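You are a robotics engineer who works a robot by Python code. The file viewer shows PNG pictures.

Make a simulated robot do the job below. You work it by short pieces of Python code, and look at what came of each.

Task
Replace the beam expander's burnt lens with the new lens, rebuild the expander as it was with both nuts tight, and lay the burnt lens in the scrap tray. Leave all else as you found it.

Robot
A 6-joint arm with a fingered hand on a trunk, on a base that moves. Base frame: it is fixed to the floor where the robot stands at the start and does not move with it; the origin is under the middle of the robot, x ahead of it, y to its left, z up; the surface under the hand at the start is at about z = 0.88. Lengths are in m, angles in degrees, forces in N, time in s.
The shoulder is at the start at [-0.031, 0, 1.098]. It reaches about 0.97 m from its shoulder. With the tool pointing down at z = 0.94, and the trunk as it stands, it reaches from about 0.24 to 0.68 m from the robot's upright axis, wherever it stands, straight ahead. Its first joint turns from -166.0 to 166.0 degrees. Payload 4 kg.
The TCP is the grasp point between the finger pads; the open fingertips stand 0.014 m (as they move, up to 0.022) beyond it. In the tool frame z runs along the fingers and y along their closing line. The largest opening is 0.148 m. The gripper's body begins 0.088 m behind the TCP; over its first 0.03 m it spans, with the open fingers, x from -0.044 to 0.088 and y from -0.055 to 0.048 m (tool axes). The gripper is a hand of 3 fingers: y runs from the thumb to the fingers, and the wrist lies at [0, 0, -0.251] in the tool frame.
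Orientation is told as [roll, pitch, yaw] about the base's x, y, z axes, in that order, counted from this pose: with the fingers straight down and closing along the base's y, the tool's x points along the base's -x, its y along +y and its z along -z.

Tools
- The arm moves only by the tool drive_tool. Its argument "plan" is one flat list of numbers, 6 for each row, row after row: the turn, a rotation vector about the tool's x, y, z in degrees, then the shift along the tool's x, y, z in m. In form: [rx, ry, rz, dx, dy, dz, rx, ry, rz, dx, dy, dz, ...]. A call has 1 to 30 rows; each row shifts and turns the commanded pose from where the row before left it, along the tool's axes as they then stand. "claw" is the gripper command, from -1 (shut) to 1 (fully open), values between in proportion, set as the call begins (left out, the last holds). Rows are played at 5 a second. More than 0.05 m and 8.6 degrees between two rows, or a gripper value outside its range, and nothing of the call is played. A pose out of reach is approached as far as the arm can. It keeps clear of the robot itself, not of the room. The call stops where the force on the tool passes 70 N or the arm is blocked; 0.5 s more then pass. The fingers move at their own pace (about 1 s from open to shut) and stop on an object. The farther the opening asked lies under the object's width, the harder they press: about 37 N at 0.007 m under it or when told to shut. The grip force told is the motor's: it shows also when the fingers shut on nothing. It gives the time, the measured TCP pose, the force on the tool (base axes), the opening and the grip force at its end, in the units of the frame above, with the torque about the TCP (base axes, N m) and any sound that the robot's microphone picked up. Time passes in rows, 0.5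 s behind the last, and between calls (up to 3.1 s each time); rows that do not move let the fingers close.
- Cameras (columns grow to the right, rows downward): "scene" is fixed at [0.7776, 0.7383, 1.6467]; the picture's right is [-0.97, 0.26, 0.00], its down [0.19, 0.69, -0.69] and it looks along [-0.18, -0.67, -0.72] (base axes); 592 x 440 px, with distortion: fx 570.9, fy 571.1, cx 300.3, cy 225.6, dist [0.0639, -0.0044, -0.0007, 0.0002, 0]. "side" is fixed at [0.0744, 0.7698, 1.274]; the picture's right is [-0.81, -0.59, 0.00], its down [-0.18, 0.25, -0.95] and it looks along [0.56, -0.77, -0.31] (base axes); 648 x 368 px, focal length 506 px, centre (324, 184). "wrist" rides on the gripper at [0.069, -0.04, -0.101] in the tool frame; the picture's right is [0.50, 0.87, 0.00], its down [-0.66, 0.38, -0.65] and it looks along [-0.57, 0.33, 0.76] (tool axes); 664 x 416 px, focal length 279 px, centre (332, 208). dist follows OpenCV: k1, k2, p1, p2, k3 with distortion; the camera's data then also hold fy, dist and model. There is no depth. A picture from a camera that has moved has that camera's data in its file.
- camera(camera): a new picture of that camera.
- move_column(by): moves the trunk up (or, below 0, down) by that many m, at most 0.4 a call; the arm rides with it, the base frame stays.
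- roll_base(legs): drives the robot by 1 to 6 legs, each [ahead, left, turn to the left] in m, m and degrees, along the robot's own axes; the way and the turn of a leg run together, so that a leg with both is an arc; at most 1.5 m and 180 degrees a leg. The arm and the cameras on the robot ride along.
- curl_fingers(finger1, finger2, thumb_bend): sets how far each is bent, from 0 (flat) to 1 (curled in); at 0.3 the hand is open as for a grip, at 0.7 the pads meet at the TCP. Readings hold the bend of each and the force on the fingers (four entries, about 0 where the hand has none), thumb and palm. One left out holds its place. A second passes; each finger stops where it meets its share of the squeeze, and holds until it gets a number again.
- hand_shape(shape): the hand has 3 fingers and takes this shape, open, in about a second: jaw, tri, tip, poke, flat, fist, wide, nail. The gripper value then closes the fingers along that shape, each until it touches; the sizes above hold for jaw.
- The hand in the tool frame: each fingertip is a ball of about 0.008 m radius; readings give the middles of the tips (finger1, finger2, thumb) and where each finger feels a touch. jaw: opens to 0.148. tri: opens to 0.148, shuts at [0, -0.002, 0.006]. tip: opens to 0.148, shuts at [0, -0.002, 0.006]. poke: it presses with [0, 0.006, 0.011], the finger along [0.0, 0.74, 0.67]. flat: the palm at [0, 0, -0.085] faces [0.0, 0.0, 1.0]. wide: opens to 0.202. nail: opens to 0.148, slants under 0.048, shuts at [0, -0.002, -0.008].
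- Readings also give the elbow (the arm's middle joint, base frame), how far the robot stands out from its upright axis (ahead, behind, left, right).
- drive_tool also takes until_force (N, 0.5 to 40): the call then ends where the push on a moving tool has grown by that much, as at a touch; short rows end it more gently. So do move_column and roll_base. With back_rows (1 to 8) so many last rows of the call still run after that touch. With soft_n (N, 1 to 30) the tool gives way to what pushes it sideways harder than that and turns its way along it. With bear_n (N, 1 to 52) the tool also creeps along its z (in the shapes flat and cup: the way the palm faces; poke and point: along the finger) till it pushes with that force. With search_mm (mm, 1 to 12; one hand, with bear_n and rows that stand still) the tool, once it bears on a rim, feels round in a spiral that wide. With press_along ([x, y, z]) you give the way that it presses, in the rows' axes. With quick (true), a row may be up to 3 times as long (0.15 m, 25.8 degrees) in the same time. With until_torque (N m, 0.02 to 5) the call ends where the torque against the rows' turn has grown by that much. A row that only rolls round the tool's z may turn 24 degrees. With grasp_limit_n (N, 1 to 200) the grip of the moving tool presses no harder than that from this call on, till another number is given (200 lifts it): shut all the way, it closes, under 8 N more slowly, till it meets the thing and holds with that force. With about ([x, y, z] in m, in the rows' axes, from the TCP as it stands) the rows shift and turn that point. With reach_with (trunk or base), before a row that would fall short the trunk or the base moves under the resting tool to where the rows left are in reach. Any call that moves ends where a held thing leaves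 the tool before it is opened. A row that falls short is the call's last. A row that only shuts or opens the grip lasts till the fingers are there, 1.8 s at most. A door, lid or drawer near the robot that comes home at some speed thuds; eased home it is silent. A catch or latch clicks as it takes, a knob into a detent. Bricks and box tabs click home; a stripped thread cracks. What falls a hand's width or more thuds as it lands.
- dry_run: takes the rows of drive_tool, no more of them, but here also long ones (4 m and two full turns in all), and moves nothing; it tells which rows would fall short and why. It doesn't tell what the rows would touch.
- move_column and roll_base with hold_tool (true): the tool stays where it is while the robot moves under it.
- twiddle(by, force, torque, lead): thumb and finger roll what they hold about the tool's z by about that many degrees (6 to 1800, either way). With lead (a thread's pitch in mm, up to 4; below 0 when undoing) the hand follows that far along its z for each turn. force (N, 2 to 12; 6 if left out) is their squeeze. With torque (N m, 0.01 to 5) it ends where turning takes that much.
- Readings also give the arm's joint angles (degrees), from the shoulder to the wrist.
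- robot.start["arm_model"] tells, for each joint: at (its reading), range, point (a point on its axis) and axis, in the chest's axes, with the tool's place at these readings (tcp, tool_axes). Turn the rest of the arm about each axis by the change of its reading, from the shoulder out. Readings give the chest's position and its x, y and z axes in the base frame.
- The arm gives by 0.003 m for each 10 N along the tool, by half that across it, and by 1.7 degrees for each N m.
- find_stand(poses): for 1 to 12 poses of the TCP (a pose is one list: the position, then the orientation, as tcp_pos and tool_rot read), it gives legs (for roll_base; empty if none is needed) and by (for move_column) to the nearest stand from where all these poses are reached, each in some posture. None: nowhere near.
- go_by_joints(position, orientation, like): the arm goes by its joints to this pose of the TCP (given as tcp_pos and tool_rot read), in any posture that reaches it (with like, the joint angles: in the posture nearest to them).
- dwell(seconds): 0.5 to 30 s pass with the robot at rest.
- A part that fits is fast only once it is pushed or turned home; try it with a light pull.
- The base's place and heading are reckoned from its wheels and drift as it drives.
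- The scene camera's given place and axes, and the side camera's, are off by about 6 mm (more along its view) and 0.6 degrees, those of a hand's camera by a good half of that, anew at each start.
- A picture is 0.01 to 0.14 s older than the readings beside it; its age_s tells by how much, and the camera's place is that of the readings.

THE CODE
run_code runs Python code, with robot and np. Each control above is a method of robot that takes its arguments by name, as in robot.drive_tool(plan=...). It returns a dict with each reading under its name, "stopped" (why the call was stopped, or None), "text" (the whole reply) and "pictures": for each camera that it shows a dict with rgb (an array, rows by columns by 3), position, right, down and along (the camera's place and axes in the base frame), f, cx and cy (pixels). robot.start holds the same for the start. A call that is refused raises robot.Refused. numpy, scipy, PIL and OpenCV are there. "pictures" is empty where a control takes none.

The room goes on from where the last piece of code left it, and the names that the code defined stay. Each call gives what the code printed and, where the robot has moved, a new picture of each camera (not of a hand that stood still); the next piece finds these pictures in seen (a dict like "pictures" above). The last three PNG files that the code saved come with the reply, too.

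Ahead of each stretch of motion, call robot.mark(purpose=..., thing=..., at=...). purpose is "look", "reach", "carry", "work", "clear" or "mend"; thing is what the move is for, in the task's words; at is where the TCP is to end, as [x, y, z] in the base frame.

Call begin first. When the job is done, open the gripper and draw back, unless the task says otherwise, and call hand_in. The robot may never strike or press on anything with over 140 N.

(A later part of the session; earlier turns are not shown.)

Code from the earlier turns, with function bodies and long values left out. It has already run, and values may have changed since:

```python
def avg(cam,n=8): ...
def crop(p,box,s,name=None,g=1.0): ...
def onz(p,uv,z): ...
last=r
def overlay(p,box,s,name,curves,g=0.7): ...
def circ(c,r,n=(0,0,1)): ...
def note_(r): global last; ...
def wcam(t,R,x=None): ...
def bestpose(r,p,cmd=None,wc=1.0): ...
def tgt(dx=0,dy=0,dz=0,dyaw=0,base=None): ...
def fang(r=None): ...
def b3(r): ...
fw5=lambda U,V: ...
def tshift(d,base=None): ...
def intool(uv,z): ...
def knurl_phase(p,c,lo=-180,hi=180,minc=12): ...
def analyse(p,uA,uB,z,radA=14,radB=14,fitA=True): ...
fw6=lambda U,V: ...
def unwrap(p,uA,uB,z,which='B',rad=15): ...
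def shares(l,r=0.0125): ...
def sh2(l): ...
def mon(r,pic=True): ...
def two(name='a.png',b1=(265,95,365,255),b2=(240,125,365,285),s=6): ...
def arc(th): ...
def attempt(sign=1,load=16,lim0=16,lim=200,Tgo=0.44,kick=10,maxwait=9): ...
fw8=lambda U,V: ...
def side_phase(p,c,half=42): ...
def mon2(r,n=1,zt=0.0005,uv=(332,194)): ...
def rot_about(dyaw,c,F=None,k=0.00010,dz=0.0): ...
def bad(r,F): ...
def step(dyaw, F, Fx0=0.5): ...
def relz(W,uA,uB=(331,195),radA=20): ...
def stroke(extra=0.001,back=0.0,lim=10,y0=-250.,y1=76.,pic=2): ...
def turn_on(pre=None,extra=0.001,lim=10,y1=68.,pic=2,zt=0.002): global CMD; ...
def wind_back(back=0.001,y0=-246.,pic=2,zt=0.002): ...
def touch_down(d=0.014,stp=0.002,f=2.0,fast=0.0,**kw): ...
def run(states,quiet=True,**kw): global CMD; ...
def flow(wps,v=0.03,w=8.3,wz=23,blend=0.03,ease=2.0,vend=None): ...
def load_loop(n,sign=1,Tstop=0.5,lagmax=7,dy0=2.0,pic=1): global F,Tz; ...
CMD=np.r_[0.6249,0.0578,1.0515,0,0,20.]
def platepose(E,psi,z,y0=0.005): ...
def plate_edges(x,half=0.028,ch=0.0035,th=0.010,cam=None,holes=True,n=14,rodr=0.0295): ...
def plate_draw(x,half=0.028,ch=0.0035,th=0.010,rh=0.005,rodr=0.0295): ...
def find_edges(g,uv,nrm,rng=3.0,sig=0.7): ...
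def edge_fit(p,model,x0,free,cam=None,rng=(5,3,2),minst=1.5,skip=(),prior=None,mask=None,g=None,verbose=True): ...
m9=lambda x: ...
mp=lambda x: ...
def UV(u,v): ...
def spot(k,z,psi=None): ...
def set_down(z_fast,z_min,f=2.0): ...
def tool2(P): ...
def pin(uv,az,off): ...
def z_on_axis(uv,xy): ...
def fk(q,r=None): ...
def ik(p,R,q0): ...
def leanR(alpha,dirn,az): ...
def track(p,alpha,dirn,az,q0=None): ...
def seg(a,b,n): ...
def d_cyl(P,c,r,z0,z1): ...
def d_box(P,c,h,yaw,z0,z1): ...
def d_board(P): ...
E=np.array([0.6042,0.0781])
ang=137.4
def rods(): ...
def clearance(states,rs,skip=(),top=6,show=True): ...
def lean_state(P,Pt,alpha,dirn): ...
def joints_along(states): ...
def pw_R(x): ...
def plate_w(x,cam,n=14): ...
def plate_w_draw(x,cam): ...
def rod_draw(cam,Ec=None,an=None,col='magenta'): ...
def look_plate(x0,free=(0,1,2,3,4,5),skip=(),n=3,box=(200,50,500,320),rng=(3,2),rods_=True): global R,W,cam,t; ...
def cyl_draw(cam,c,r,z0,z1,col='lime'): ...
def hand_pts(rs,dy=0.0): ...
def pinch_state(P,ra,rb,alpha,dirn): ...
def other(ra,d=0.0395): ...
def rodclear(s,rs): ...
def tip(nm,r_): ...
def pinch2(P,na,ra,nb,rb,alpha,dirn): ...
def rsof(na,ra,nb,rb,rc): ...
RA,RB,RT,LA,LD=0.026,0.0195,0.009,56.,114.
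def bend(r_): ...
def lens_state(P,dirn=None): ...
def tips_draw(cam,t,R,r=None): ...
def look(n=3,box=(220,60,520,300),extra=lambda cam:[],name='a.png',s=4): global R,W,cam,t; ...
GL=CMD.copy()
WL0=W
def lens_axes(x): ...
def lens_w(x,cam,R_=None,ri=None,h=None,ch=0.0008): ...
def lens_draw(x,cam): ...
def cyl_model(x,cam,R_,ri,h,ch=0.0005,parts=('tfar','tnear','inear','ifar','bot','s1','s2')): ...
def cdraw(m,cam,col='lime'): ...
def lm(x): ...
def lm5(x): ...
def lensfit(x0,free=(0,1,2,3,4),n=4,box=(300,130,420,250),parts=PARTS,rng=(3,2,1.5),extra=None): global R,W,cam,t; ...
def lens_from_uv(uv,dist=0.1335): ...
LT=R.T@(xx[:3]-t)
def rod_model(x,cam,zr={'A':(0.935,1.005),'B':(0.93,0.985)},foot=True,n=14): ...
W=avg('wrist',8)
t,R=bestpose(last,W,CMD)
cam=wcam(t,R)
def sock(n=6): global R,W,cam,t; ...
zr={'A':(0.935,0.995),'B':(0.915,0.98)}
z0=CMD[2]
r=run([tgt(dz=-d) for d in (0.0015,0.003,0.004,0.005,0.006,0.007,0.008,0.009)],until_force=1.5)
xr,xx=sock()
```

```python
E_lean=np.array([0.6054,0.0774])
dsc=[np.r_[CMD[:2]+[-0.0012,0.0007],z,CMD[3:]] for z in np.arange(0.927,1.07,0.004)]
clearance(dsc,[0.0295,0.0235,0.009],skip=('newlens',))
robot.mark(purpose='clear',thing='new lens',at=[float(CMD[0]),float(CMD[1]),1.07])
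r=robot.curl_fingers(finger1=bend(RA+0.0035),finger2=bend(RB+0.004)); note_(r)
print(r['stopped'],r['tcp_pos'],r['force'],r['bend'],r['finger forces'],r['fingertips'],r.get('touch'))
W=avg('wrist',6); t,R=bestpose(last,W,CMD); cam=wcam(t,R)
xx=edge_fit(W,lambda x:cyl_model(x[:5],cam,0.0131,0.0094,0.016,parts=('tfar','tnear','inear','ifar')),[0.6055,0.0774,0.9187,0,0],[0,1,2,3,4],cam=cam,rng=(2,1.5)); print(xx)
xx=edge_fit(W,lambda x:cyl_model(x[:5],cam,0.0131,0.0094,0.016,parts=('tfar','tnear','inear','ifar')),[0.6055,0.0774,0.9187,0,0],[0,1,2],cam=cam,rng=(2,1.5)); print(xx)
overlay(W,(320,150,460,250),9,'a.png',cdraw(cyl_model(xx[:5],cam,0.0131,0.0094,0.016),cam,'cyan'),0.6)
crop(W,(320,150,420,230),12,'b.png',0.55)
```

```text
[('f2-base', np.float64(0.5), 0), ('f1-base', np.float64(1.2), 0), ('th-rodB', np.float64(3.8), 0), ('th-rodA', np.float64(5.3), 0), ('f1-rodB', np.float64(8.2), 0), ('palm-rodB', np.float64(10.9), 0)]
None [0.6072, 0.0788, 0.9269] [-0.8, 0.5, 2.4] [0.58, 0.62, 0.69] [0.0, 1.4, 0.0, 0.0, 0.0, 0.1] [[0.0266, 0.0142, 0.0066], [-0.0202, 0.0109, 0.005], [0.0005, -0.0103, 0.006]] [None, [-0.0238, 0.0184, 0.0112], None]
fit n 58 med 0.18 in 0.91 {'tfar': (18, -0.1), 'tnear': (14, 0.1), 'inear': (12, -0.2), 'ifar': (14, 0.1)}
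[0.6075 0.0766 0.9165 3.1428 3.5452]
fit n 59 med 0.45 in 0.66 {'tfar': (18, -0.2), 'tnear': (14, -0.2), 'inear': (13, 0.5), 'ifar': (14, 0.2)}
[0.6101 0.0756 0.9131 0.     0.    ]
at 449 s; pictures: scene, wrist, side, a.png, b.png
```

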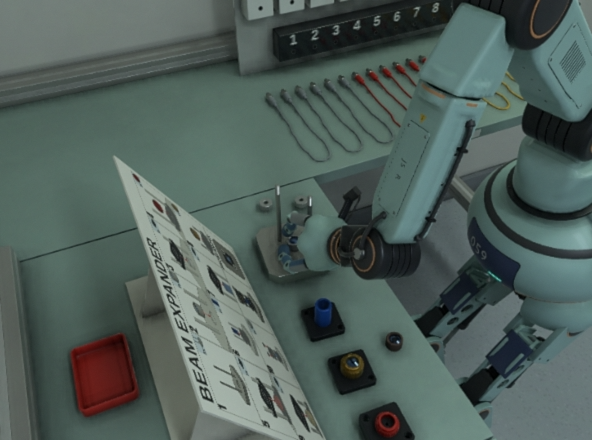

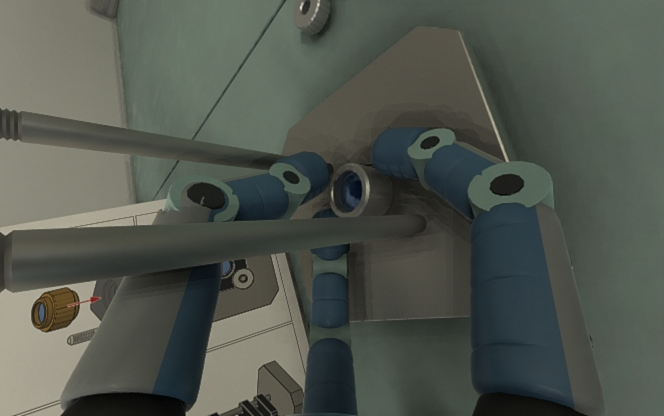

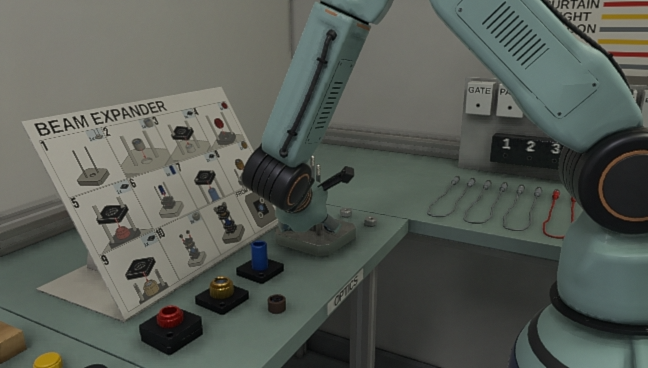

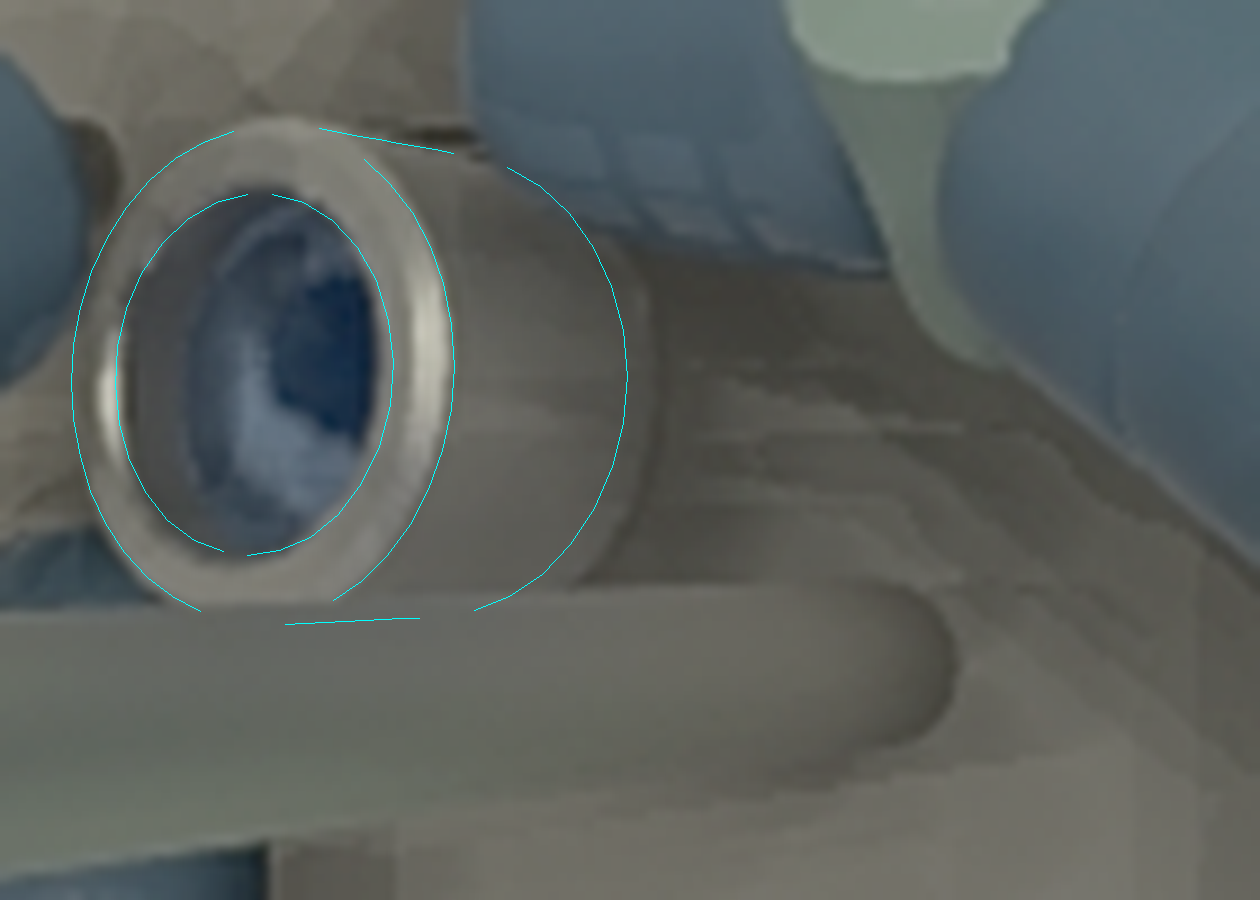

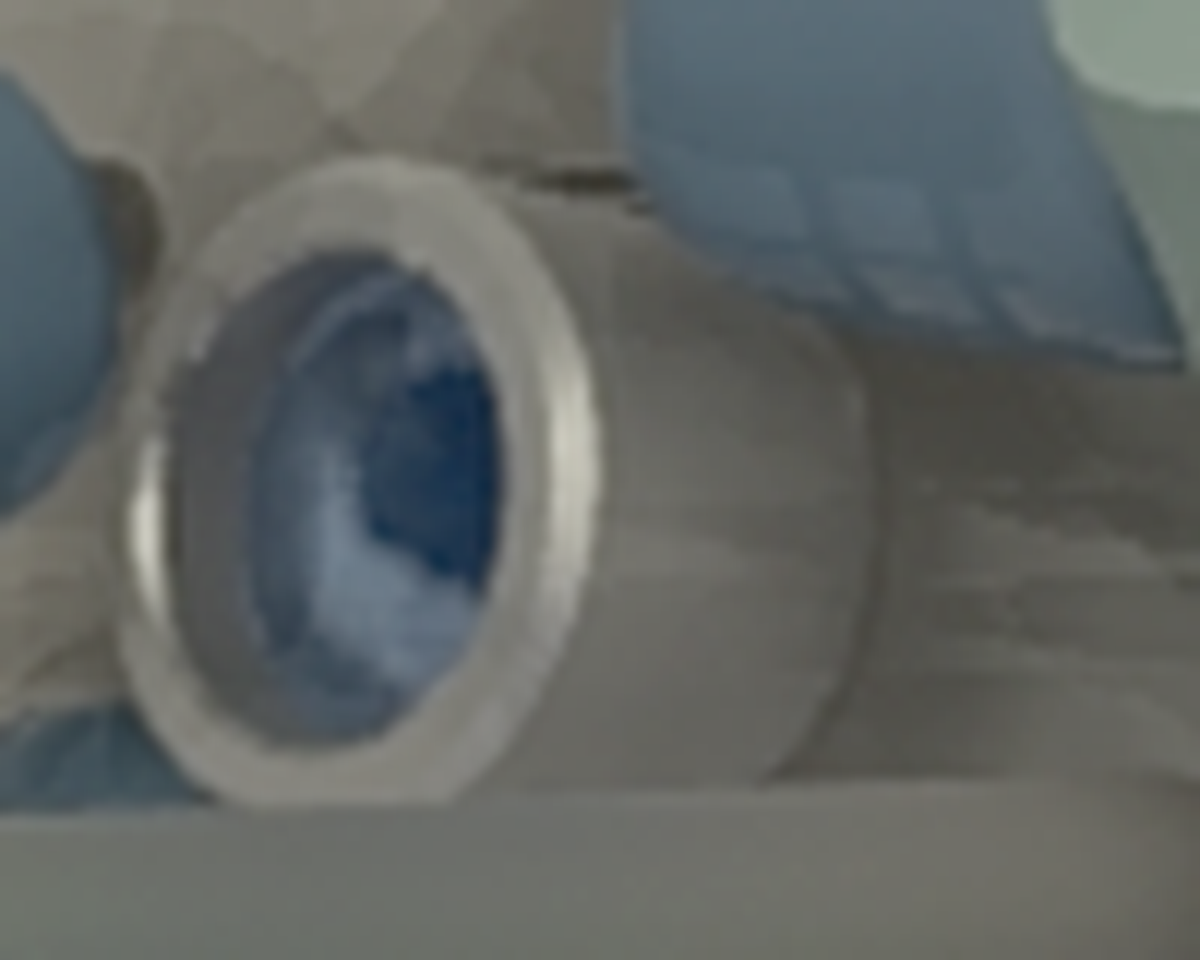

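```python
W=avg('wrist',12); t,R=bestpose(last,W,CMD); cam=wcam(t,R)
xx=edge_fit(W,lambda x:cyl_model(x[:5],cam,0.0131,0.0094,0.016,parts=('tfar','tnear','inear','ifar','bot','s2')),[0.6065,0.077,0.9180,3,4],[0,1,2,3,4],cam=cam,rng=(2,1.5)); print(xx,'bottom',xx[:3]-0.016*lens_axes(xx)[:,2], 'axis',lens_axes(xx)[:,2])
for zb in (0.903,0.904,0.905):
    xr=edge_fit(W,lambda x:rod_model(x,cam,zr),[0.605,0.0771,ang,zb,0.0038,0.029],[0,1,2,4],cam=cam,rng=(4,3,2),minst=1.0,verbose=False); print(np.round(xr,4))
xr=edge_fit(W,lambda x:rod_model(x,cam,zr),[0.605,0.0771,ang,0.904,0.0038,0.029],[0,1,2,3],cam=cam,rng=(4,3,2),minst=1.0); print(np.round(xr,4))
overlay(W,(320,150,440,235),10,'a.png',cdraw(cyl_model(xx[:5],cam,0.0131,0.0094,0.016),cam,'cyan')+[(cam,circ(np.r_[0.6055,0.0775,0.904],0.0135),'yellow')],0.6)
S=avg('scene',8); crop(S,(265,215,325,275),14,'b.png',0.7)
D=avg('side',8); crop(D,(280,195,350,250),14,'c.png',0.7)
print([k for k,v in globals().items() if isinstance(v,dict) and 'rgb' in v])
```

```text
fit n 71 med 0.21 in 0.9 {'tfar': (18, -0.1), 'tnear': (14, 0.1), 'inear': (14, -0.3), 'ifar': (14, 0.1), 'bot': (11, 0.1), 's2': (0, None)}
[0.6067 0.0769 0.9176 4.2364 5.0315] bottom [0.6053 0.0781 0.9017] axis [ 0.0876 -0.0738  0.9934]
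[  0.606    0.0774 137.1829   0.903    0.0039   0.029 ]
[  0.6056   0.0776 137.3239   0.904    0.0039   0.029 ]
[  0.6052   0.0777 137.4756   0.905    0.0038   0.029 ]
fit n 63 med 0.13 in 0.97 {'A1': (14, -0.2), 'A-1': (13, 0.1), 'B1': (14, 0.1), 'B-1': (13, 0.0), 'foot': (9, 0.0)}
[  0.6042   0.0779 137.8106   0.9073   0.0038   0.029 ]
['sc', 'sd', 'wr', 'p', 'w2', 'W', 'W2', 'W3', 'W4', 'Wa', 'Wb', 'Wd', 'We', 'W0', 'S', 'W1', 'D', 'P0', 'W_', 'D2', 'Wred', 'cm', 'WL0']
at 449 s; pictures: a.png, b.png, c.png
```

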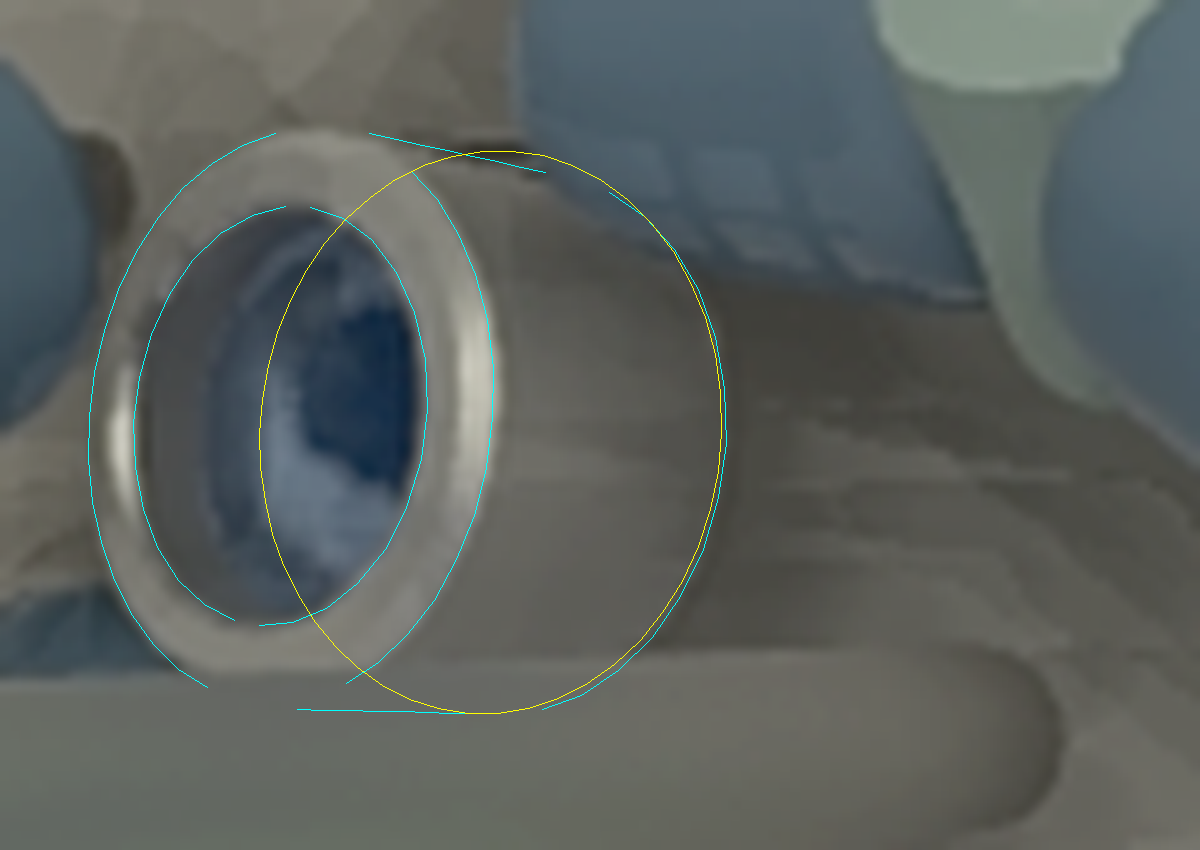

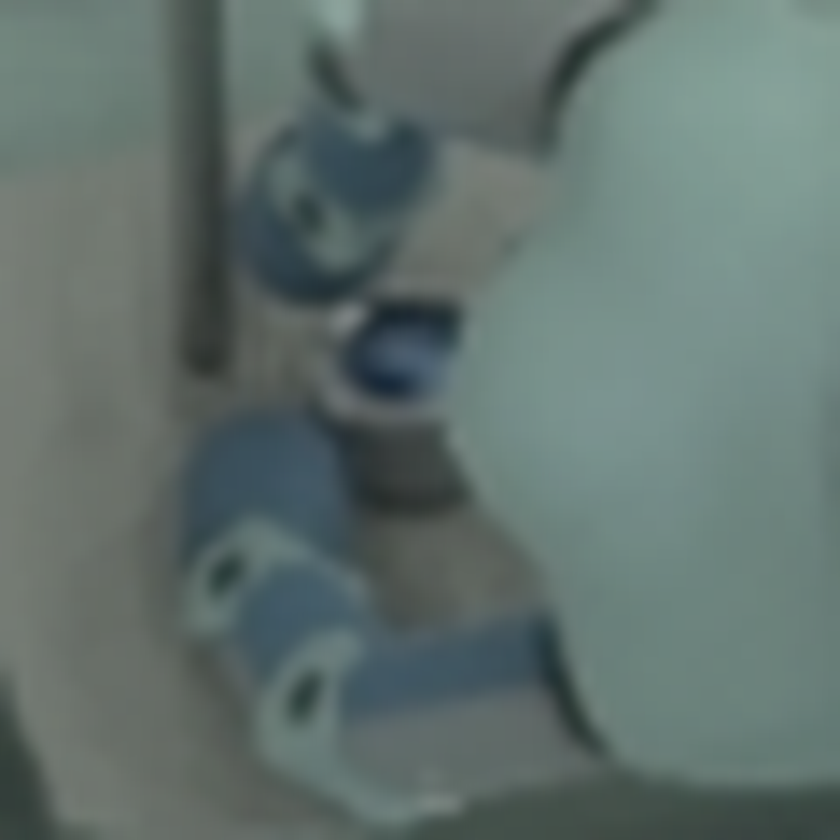

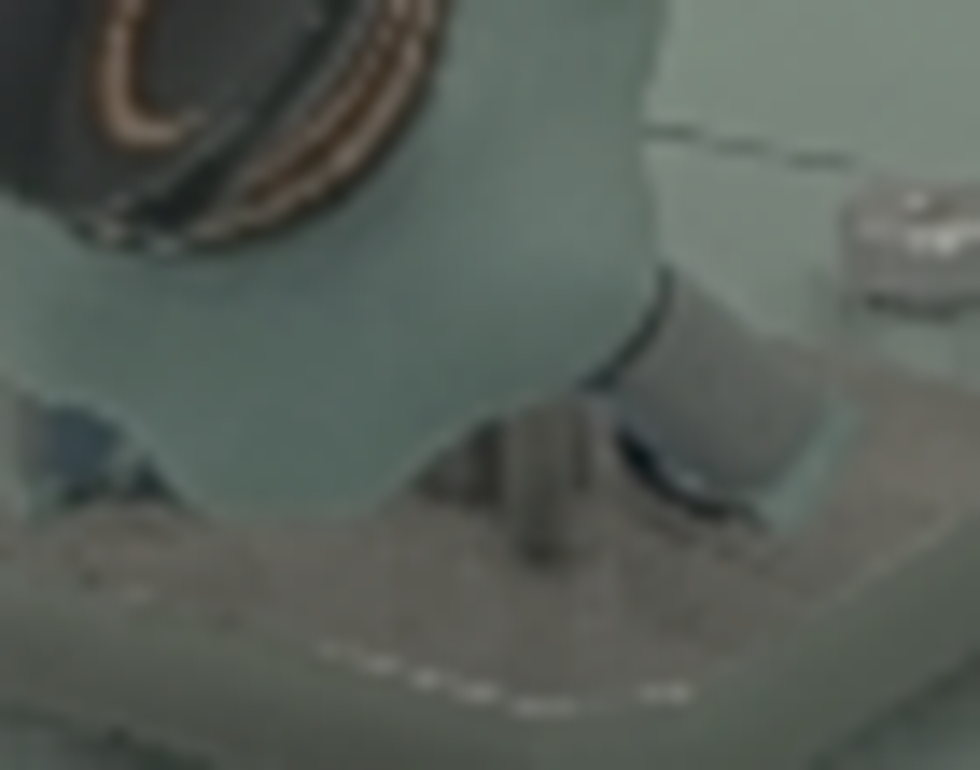

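```python
crop(WL0,(320,150,440,235),10,'a.png',0.55)
crop(W,(320,150,440,235),10,'b.png',0.55)
print(WL0['position'],W['position'])
```

```text
[0.5253 0.1052 1.021 ] [0.5274 0.1063 1.0197]
at 449 s; pictures: a.png, b.png
```

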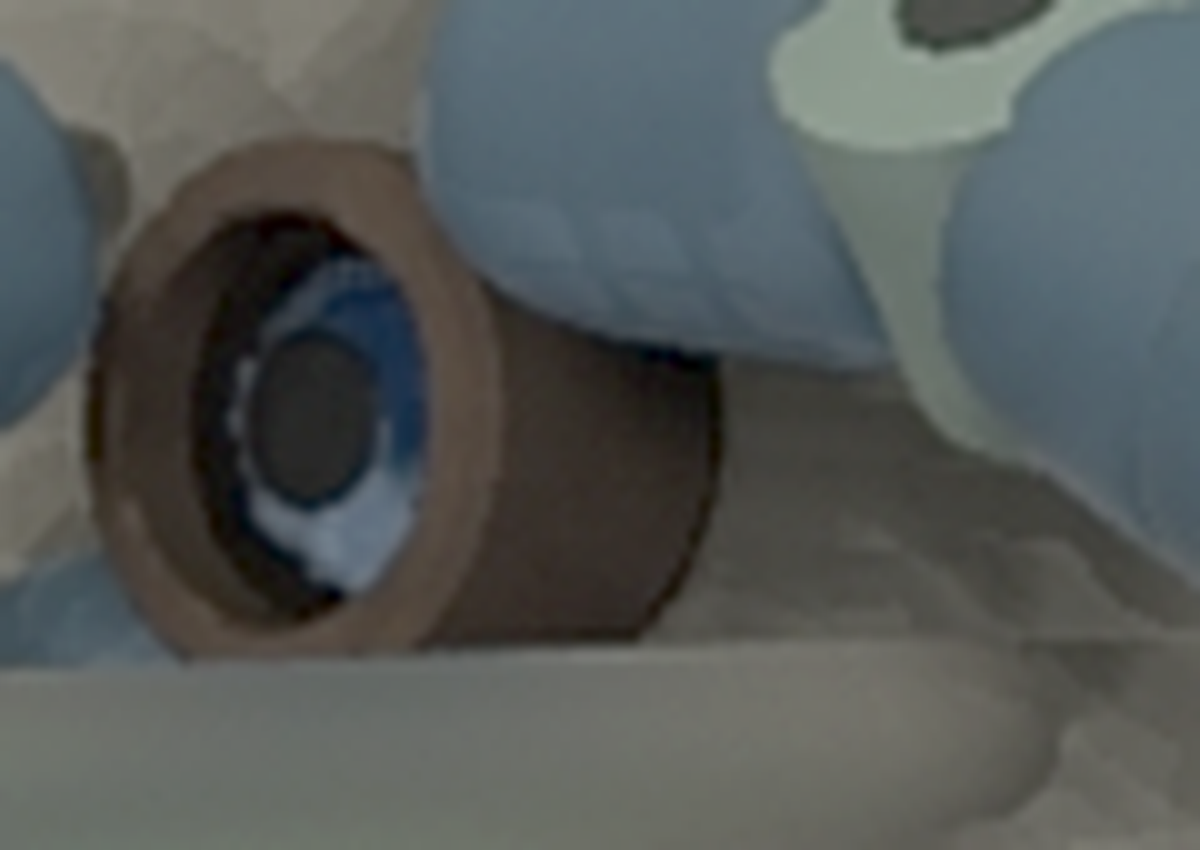

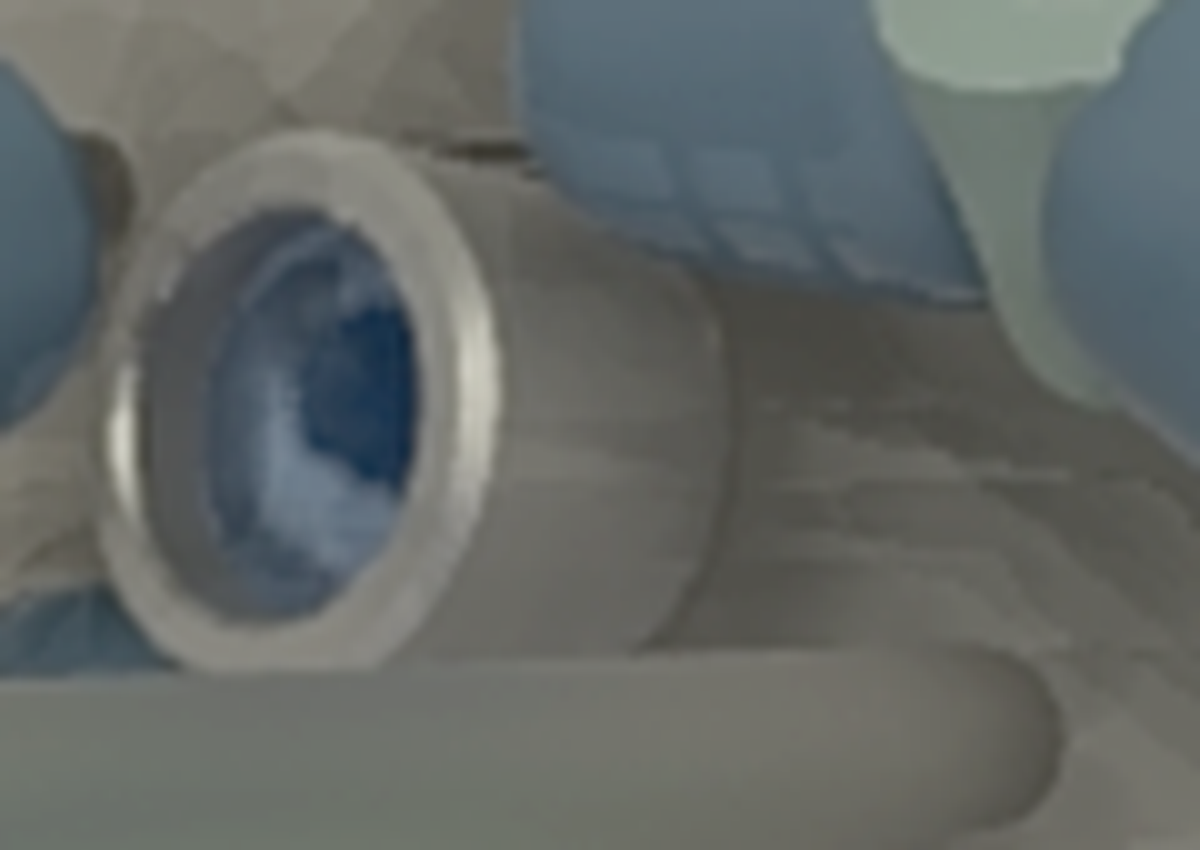

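```python
print([k for k in WL0.keys()])
cam0=wcam(GL[:3]+np.array([-0.0005,0.0013,0.0005]),R)
zr0={'A':(0.935,0.995),'B':(0.915,0.98)}
for zb in (0.903,0.904):
    xr0=edge_fit(WL0,lambda x:rod_model(x,cam0,zr0),[0.605,0.0771,ang,zb,0.0038,0.029],[0,1,2,4],cam=cam0,rng=(4,3,2),minst=1.0); print(np.round(xr0,4))
x0=edge_fit(WL0,lambda x:cyl_model(x[:5],cam0,0.0131,0.0094,0.016,parts=('tfar','tnear','inear','ifar')),[0.6065,0.077,0.9180,0,0],[0,1,2,3,4],cam=cam0,rng=(3,2,1.5)); print(x0)
x0=edge_fit(WL0,lambda x:cyl_model(x[:5],cam0,0.0131,0.0094,0.016,parts=('tfar','tnear','inear','ifar','bot')),x0,[0,1,2,3,4],cam=cam0,rng=(3,2,1.5)); print(x0)
overlay(WL0,(0,80,480,300),3,'a.png',cdraw(rod_model(xr0,cam0,zr0),cam0)+cdraw(cyl_model(x0[:5],cam0,0.0131,0.0094,0.016),cam0,'cyan'),0.6)
overlay(W,(0,80,480,300),3,'b.png',cdraw(rod_model(xr,cam,zr0),cam)+cdraw(cyl_model(xx[:5],cam,0.0131,0.0094,0.016),cam,'cyan'),0.6)
```

```text
['position', 'right', 'down', 'along', 'f', 'cx', 'cy', 'age_s', 'rgb']
fit n 62 med 0.2 in 0.9 {'A1': (14, -0.2), 'A-1': (12, 0.2), 'B1': (14, 0.2), 'B-1': (13, -0.4), 'foot': (9, -0.1)}
[  0.606    0.0782 137.3269   0.903    0.0038   0.029 ]
fit n 63 med 0.23 in 0.89 {'A1': (14, -0.2), 'A-1': (13, 0.2), 'B1': (14, 0.2), 'B-1': (13, -0.2), 'foot': (9, -0.1)}
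[  0.6056   0.0783 137.4421   0.904    0.0038   0.029 ]
fit n 57 med 0.16 in 0.95 {'tfar': (17, -0.1), 'tnear': (13, 0.2), 'inear': (14, -0.2), 'ifar': (13, 0.2)}
[0.6075 0.0779 0.9165 0.2414 3.4735]
fit n 68 med 0.2 in 0.96 {'tfar': (17, -0.2), 'tnear': (13, 0.2), 'inear': (14, -0.2), 'ifar': (13, 0.2), 'bot': (11, 0.1)}
[0.6069 0.0781 0.9173 0.3758 4.2906]
at 449 s; pictures: a.png, b.png
```

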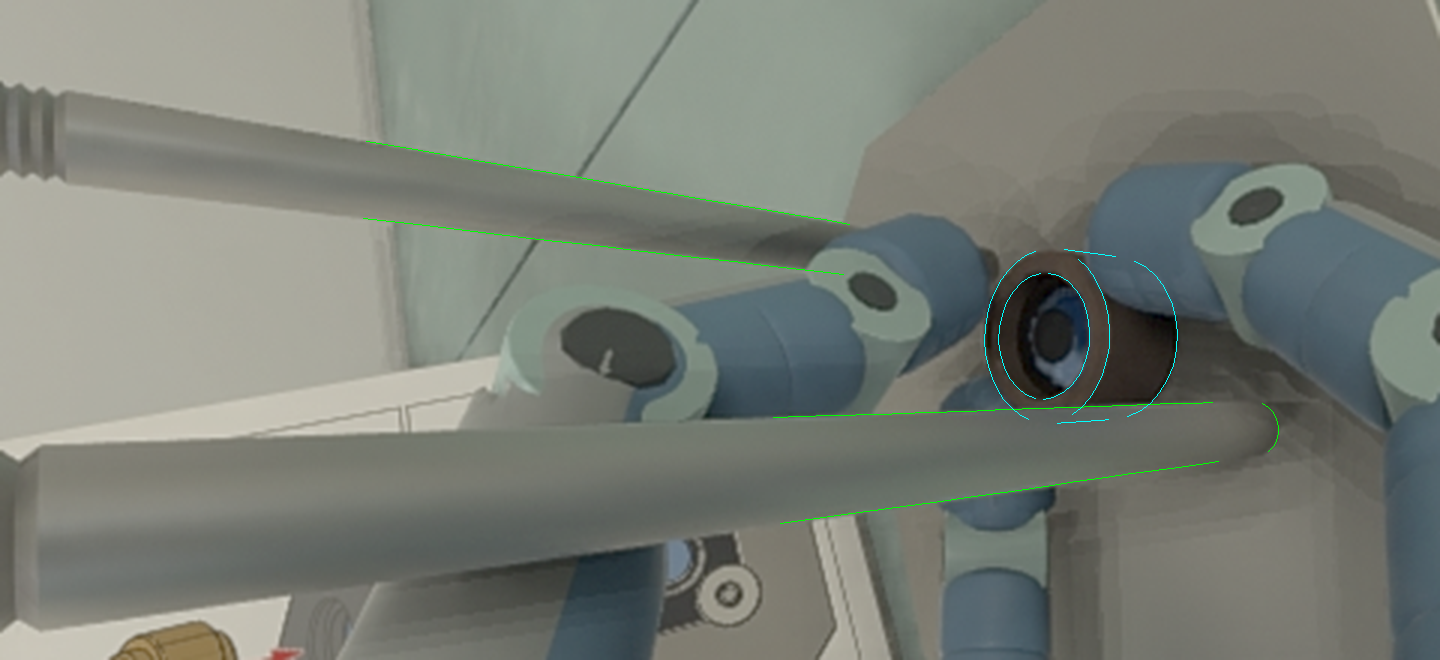

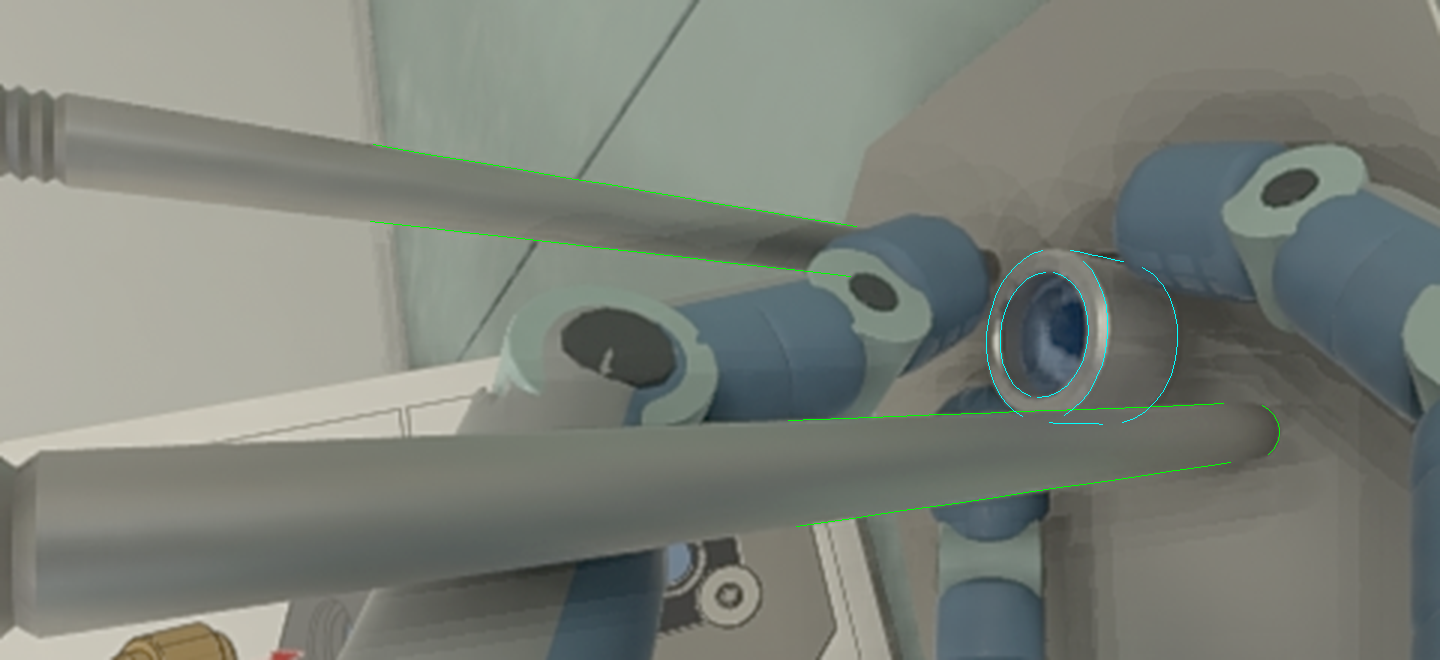

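```python
robot.mark(purpose='mend',thing='new lens',at=[float(CMD[0]+0.0016),float(CMD[1]-0.0014),float(CMD[2])])
r=run([tgt(dx=0.0009,dy=-0.0006,dz=0.001)])
r=robot.curl_fingers(finger1=bend(0.0233),finger2=bend(0.0168)); note_(r)
print(r['stopped'],r['tcp_pos'],r['force'],r['bend'],r['finger forces'],r['fingertips'],r.get('touch'))
def seatfit(x0,parts=('tfar','tnear','inear','ifar','bot'),n=8):
    global W,t,R,cam
    W=avg('wrist',n); t,R=bestpose(last,W,CMD); cam=wcam(t,R)
    xr=edge_fit(W,lambda x:rod_model(x,cam,zr),[0.605,0.0771,ang,0.9035,0.0038,0.029],[0,1,2,4],cam=cam,rng=(4,3,2),minst=1.0,verbose=False); print('rods',np.round(xr,4))
    x1=edge_fit(W,lambda x:cyl_model(x[:5],cam,0.0131,0.0094,0.016,parts=('tfar','tnear','inear','ifar')),x0,[0,1,2,3,4],cam=cam,rng=(3,2,1.5),verbose=False); print('top only',x1)
    xx=edge_fit(W,lambda x:cyl_model(x[:5],cam,0.0131,0.0094,0.016,parts=parts),x1,[0,1,2,3,4],cam=cam,rng=(2,1.5)); print(xx,'bottom',xx[:3]-0.016*lens_axes(xx)[:,2])
    overlay(W,(320,150,440,235),10,'a.png',cdraw(cyl_model(xx[:5],cam,0.0131,0.0094,0.016),cam,'cyan')+[(cam,circ(np.r_[xr[:2],0.9035],0.0135),'yellow')],0.6)
    crop(W,(320,150,440,235),10,'b.png',0.55)
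    return xr,xx
xr,xx=seatfit(xx)
```

```text
None [0.6076, 0.0767, 0.9262] [-1.6, -0.8, -0.5] [0.61, 0.63, 0.69] [1.7, 0.7, 0.1, 0.0, 0.0, 0.1] [[0.0226, 0.0131, 0.0055], [-0.0176, 0.0102, 0.0057], [0.0005, -0.0103, 0.006]] [[0.0151, 0.0121, 0.0062], [-0.012, 0.0101, 0.0065], None]
rods [  0.6054   0.0764 137.2463   0.9035   0.0039   0.029 ]
top only [0.6064 0.0761 0.9169 0.4593 1.3661]
fit n 68 med 0.19 in 0.9 {'tfar': (17, 0.0), 'tnear': (13, 0.2), 'inear': (14, -0.1), 'ifar': (14, 0.1), 'bot': (10, -0.1)}
[0.6064 0.0762 0.917  0.597  1.3775] bottom [0.606  0.0763 0.901 ]
at 451 s; pictures: scene, wrist, side, a.png, b.png
```

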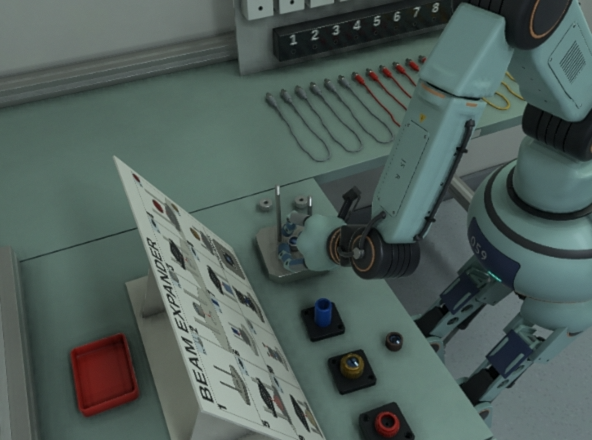

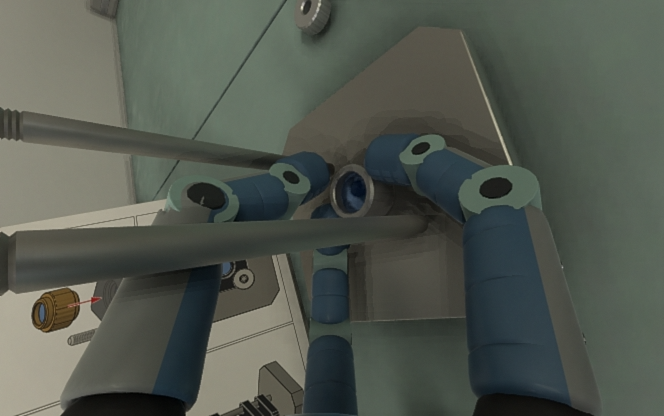

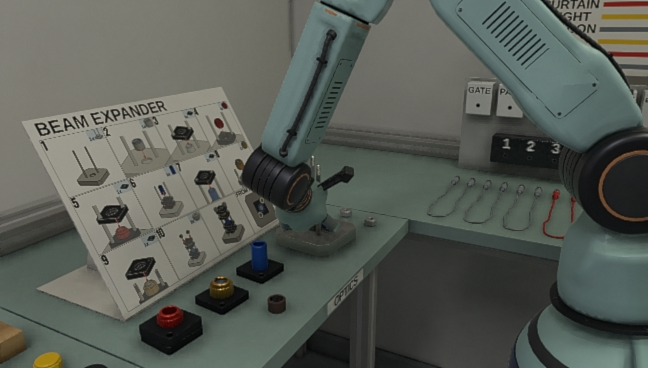

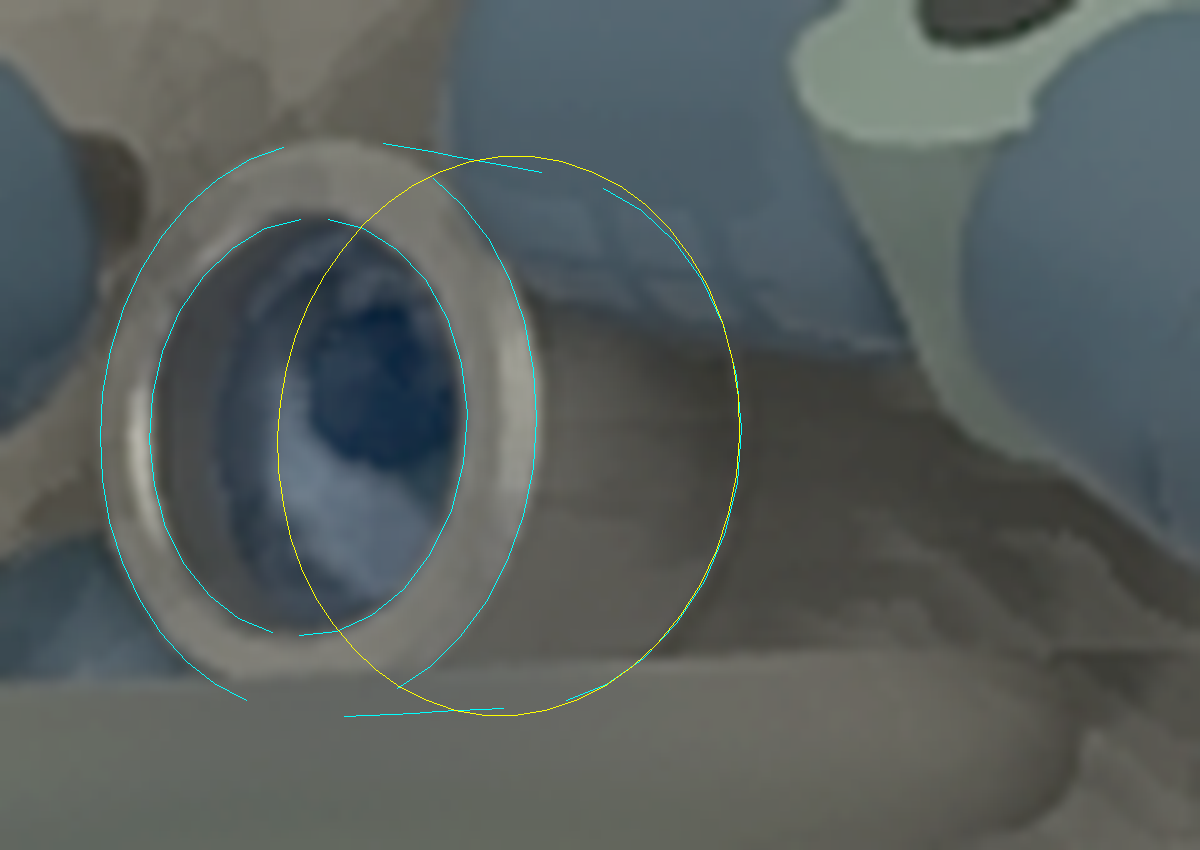

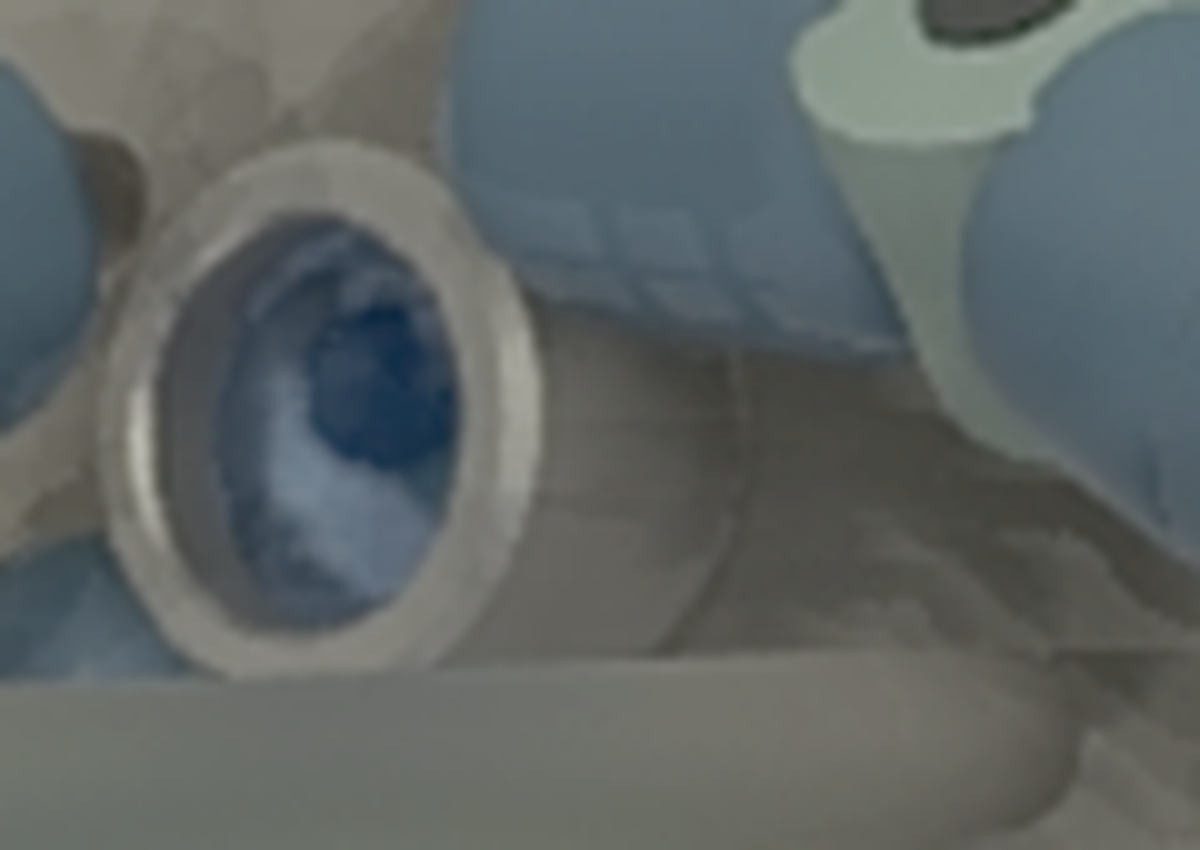

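```python
robot.mark(purpose='clear',thing='new lens',at=[float(CMD[0]),float(CMD[1]),1.07])
r=robot.curl_fingers(finger1=bend(RA+0.003),finger2=bend(RB+0.0035)); note_(r)
print(r['stopped'],r['tcp_pos'],r['force'],r['bend'],r['finger forces'],r['fingertips'],r.get('touch'))
xr,xx=seatfit(xx,n=12)
```

```text
None [0.6078, 0.0766, 0.9265] [-1.1, 0.7, 1.3] [0.58, 0.61, 0.69] [0.1, 1.7, 0.0, 0.1, 0.0, 0.0] [[0.0256, 0.0152, 0.0061], [-0.0217, 0.0108, 0.0057], [0.0005, -0.0103, 0.006]] [None, [-0.0235, 0.0181, 0.0107], None]
rods [  0.6052   0.0764 137.2704   0.9035   0.0039   0.029 ]
top only [ 0.606   0.0765  0.9164 -0.1803  0.2218]
fit n 69 med 0.16 in 0.96 {'tfar': (17, -0.1), 'tnear': (13, 0.1), 'inear': (14, -0.3), 'ifar': (14, 0.0), 'bot': (11, -0.2)}
[ 0.6062  0.0764  0.9161 -0.2089 -0.1693] bottom [0.6063 0.0764 0.9001]
at 452 s; pictures: scene, wrist, side, a.png, b.png
```

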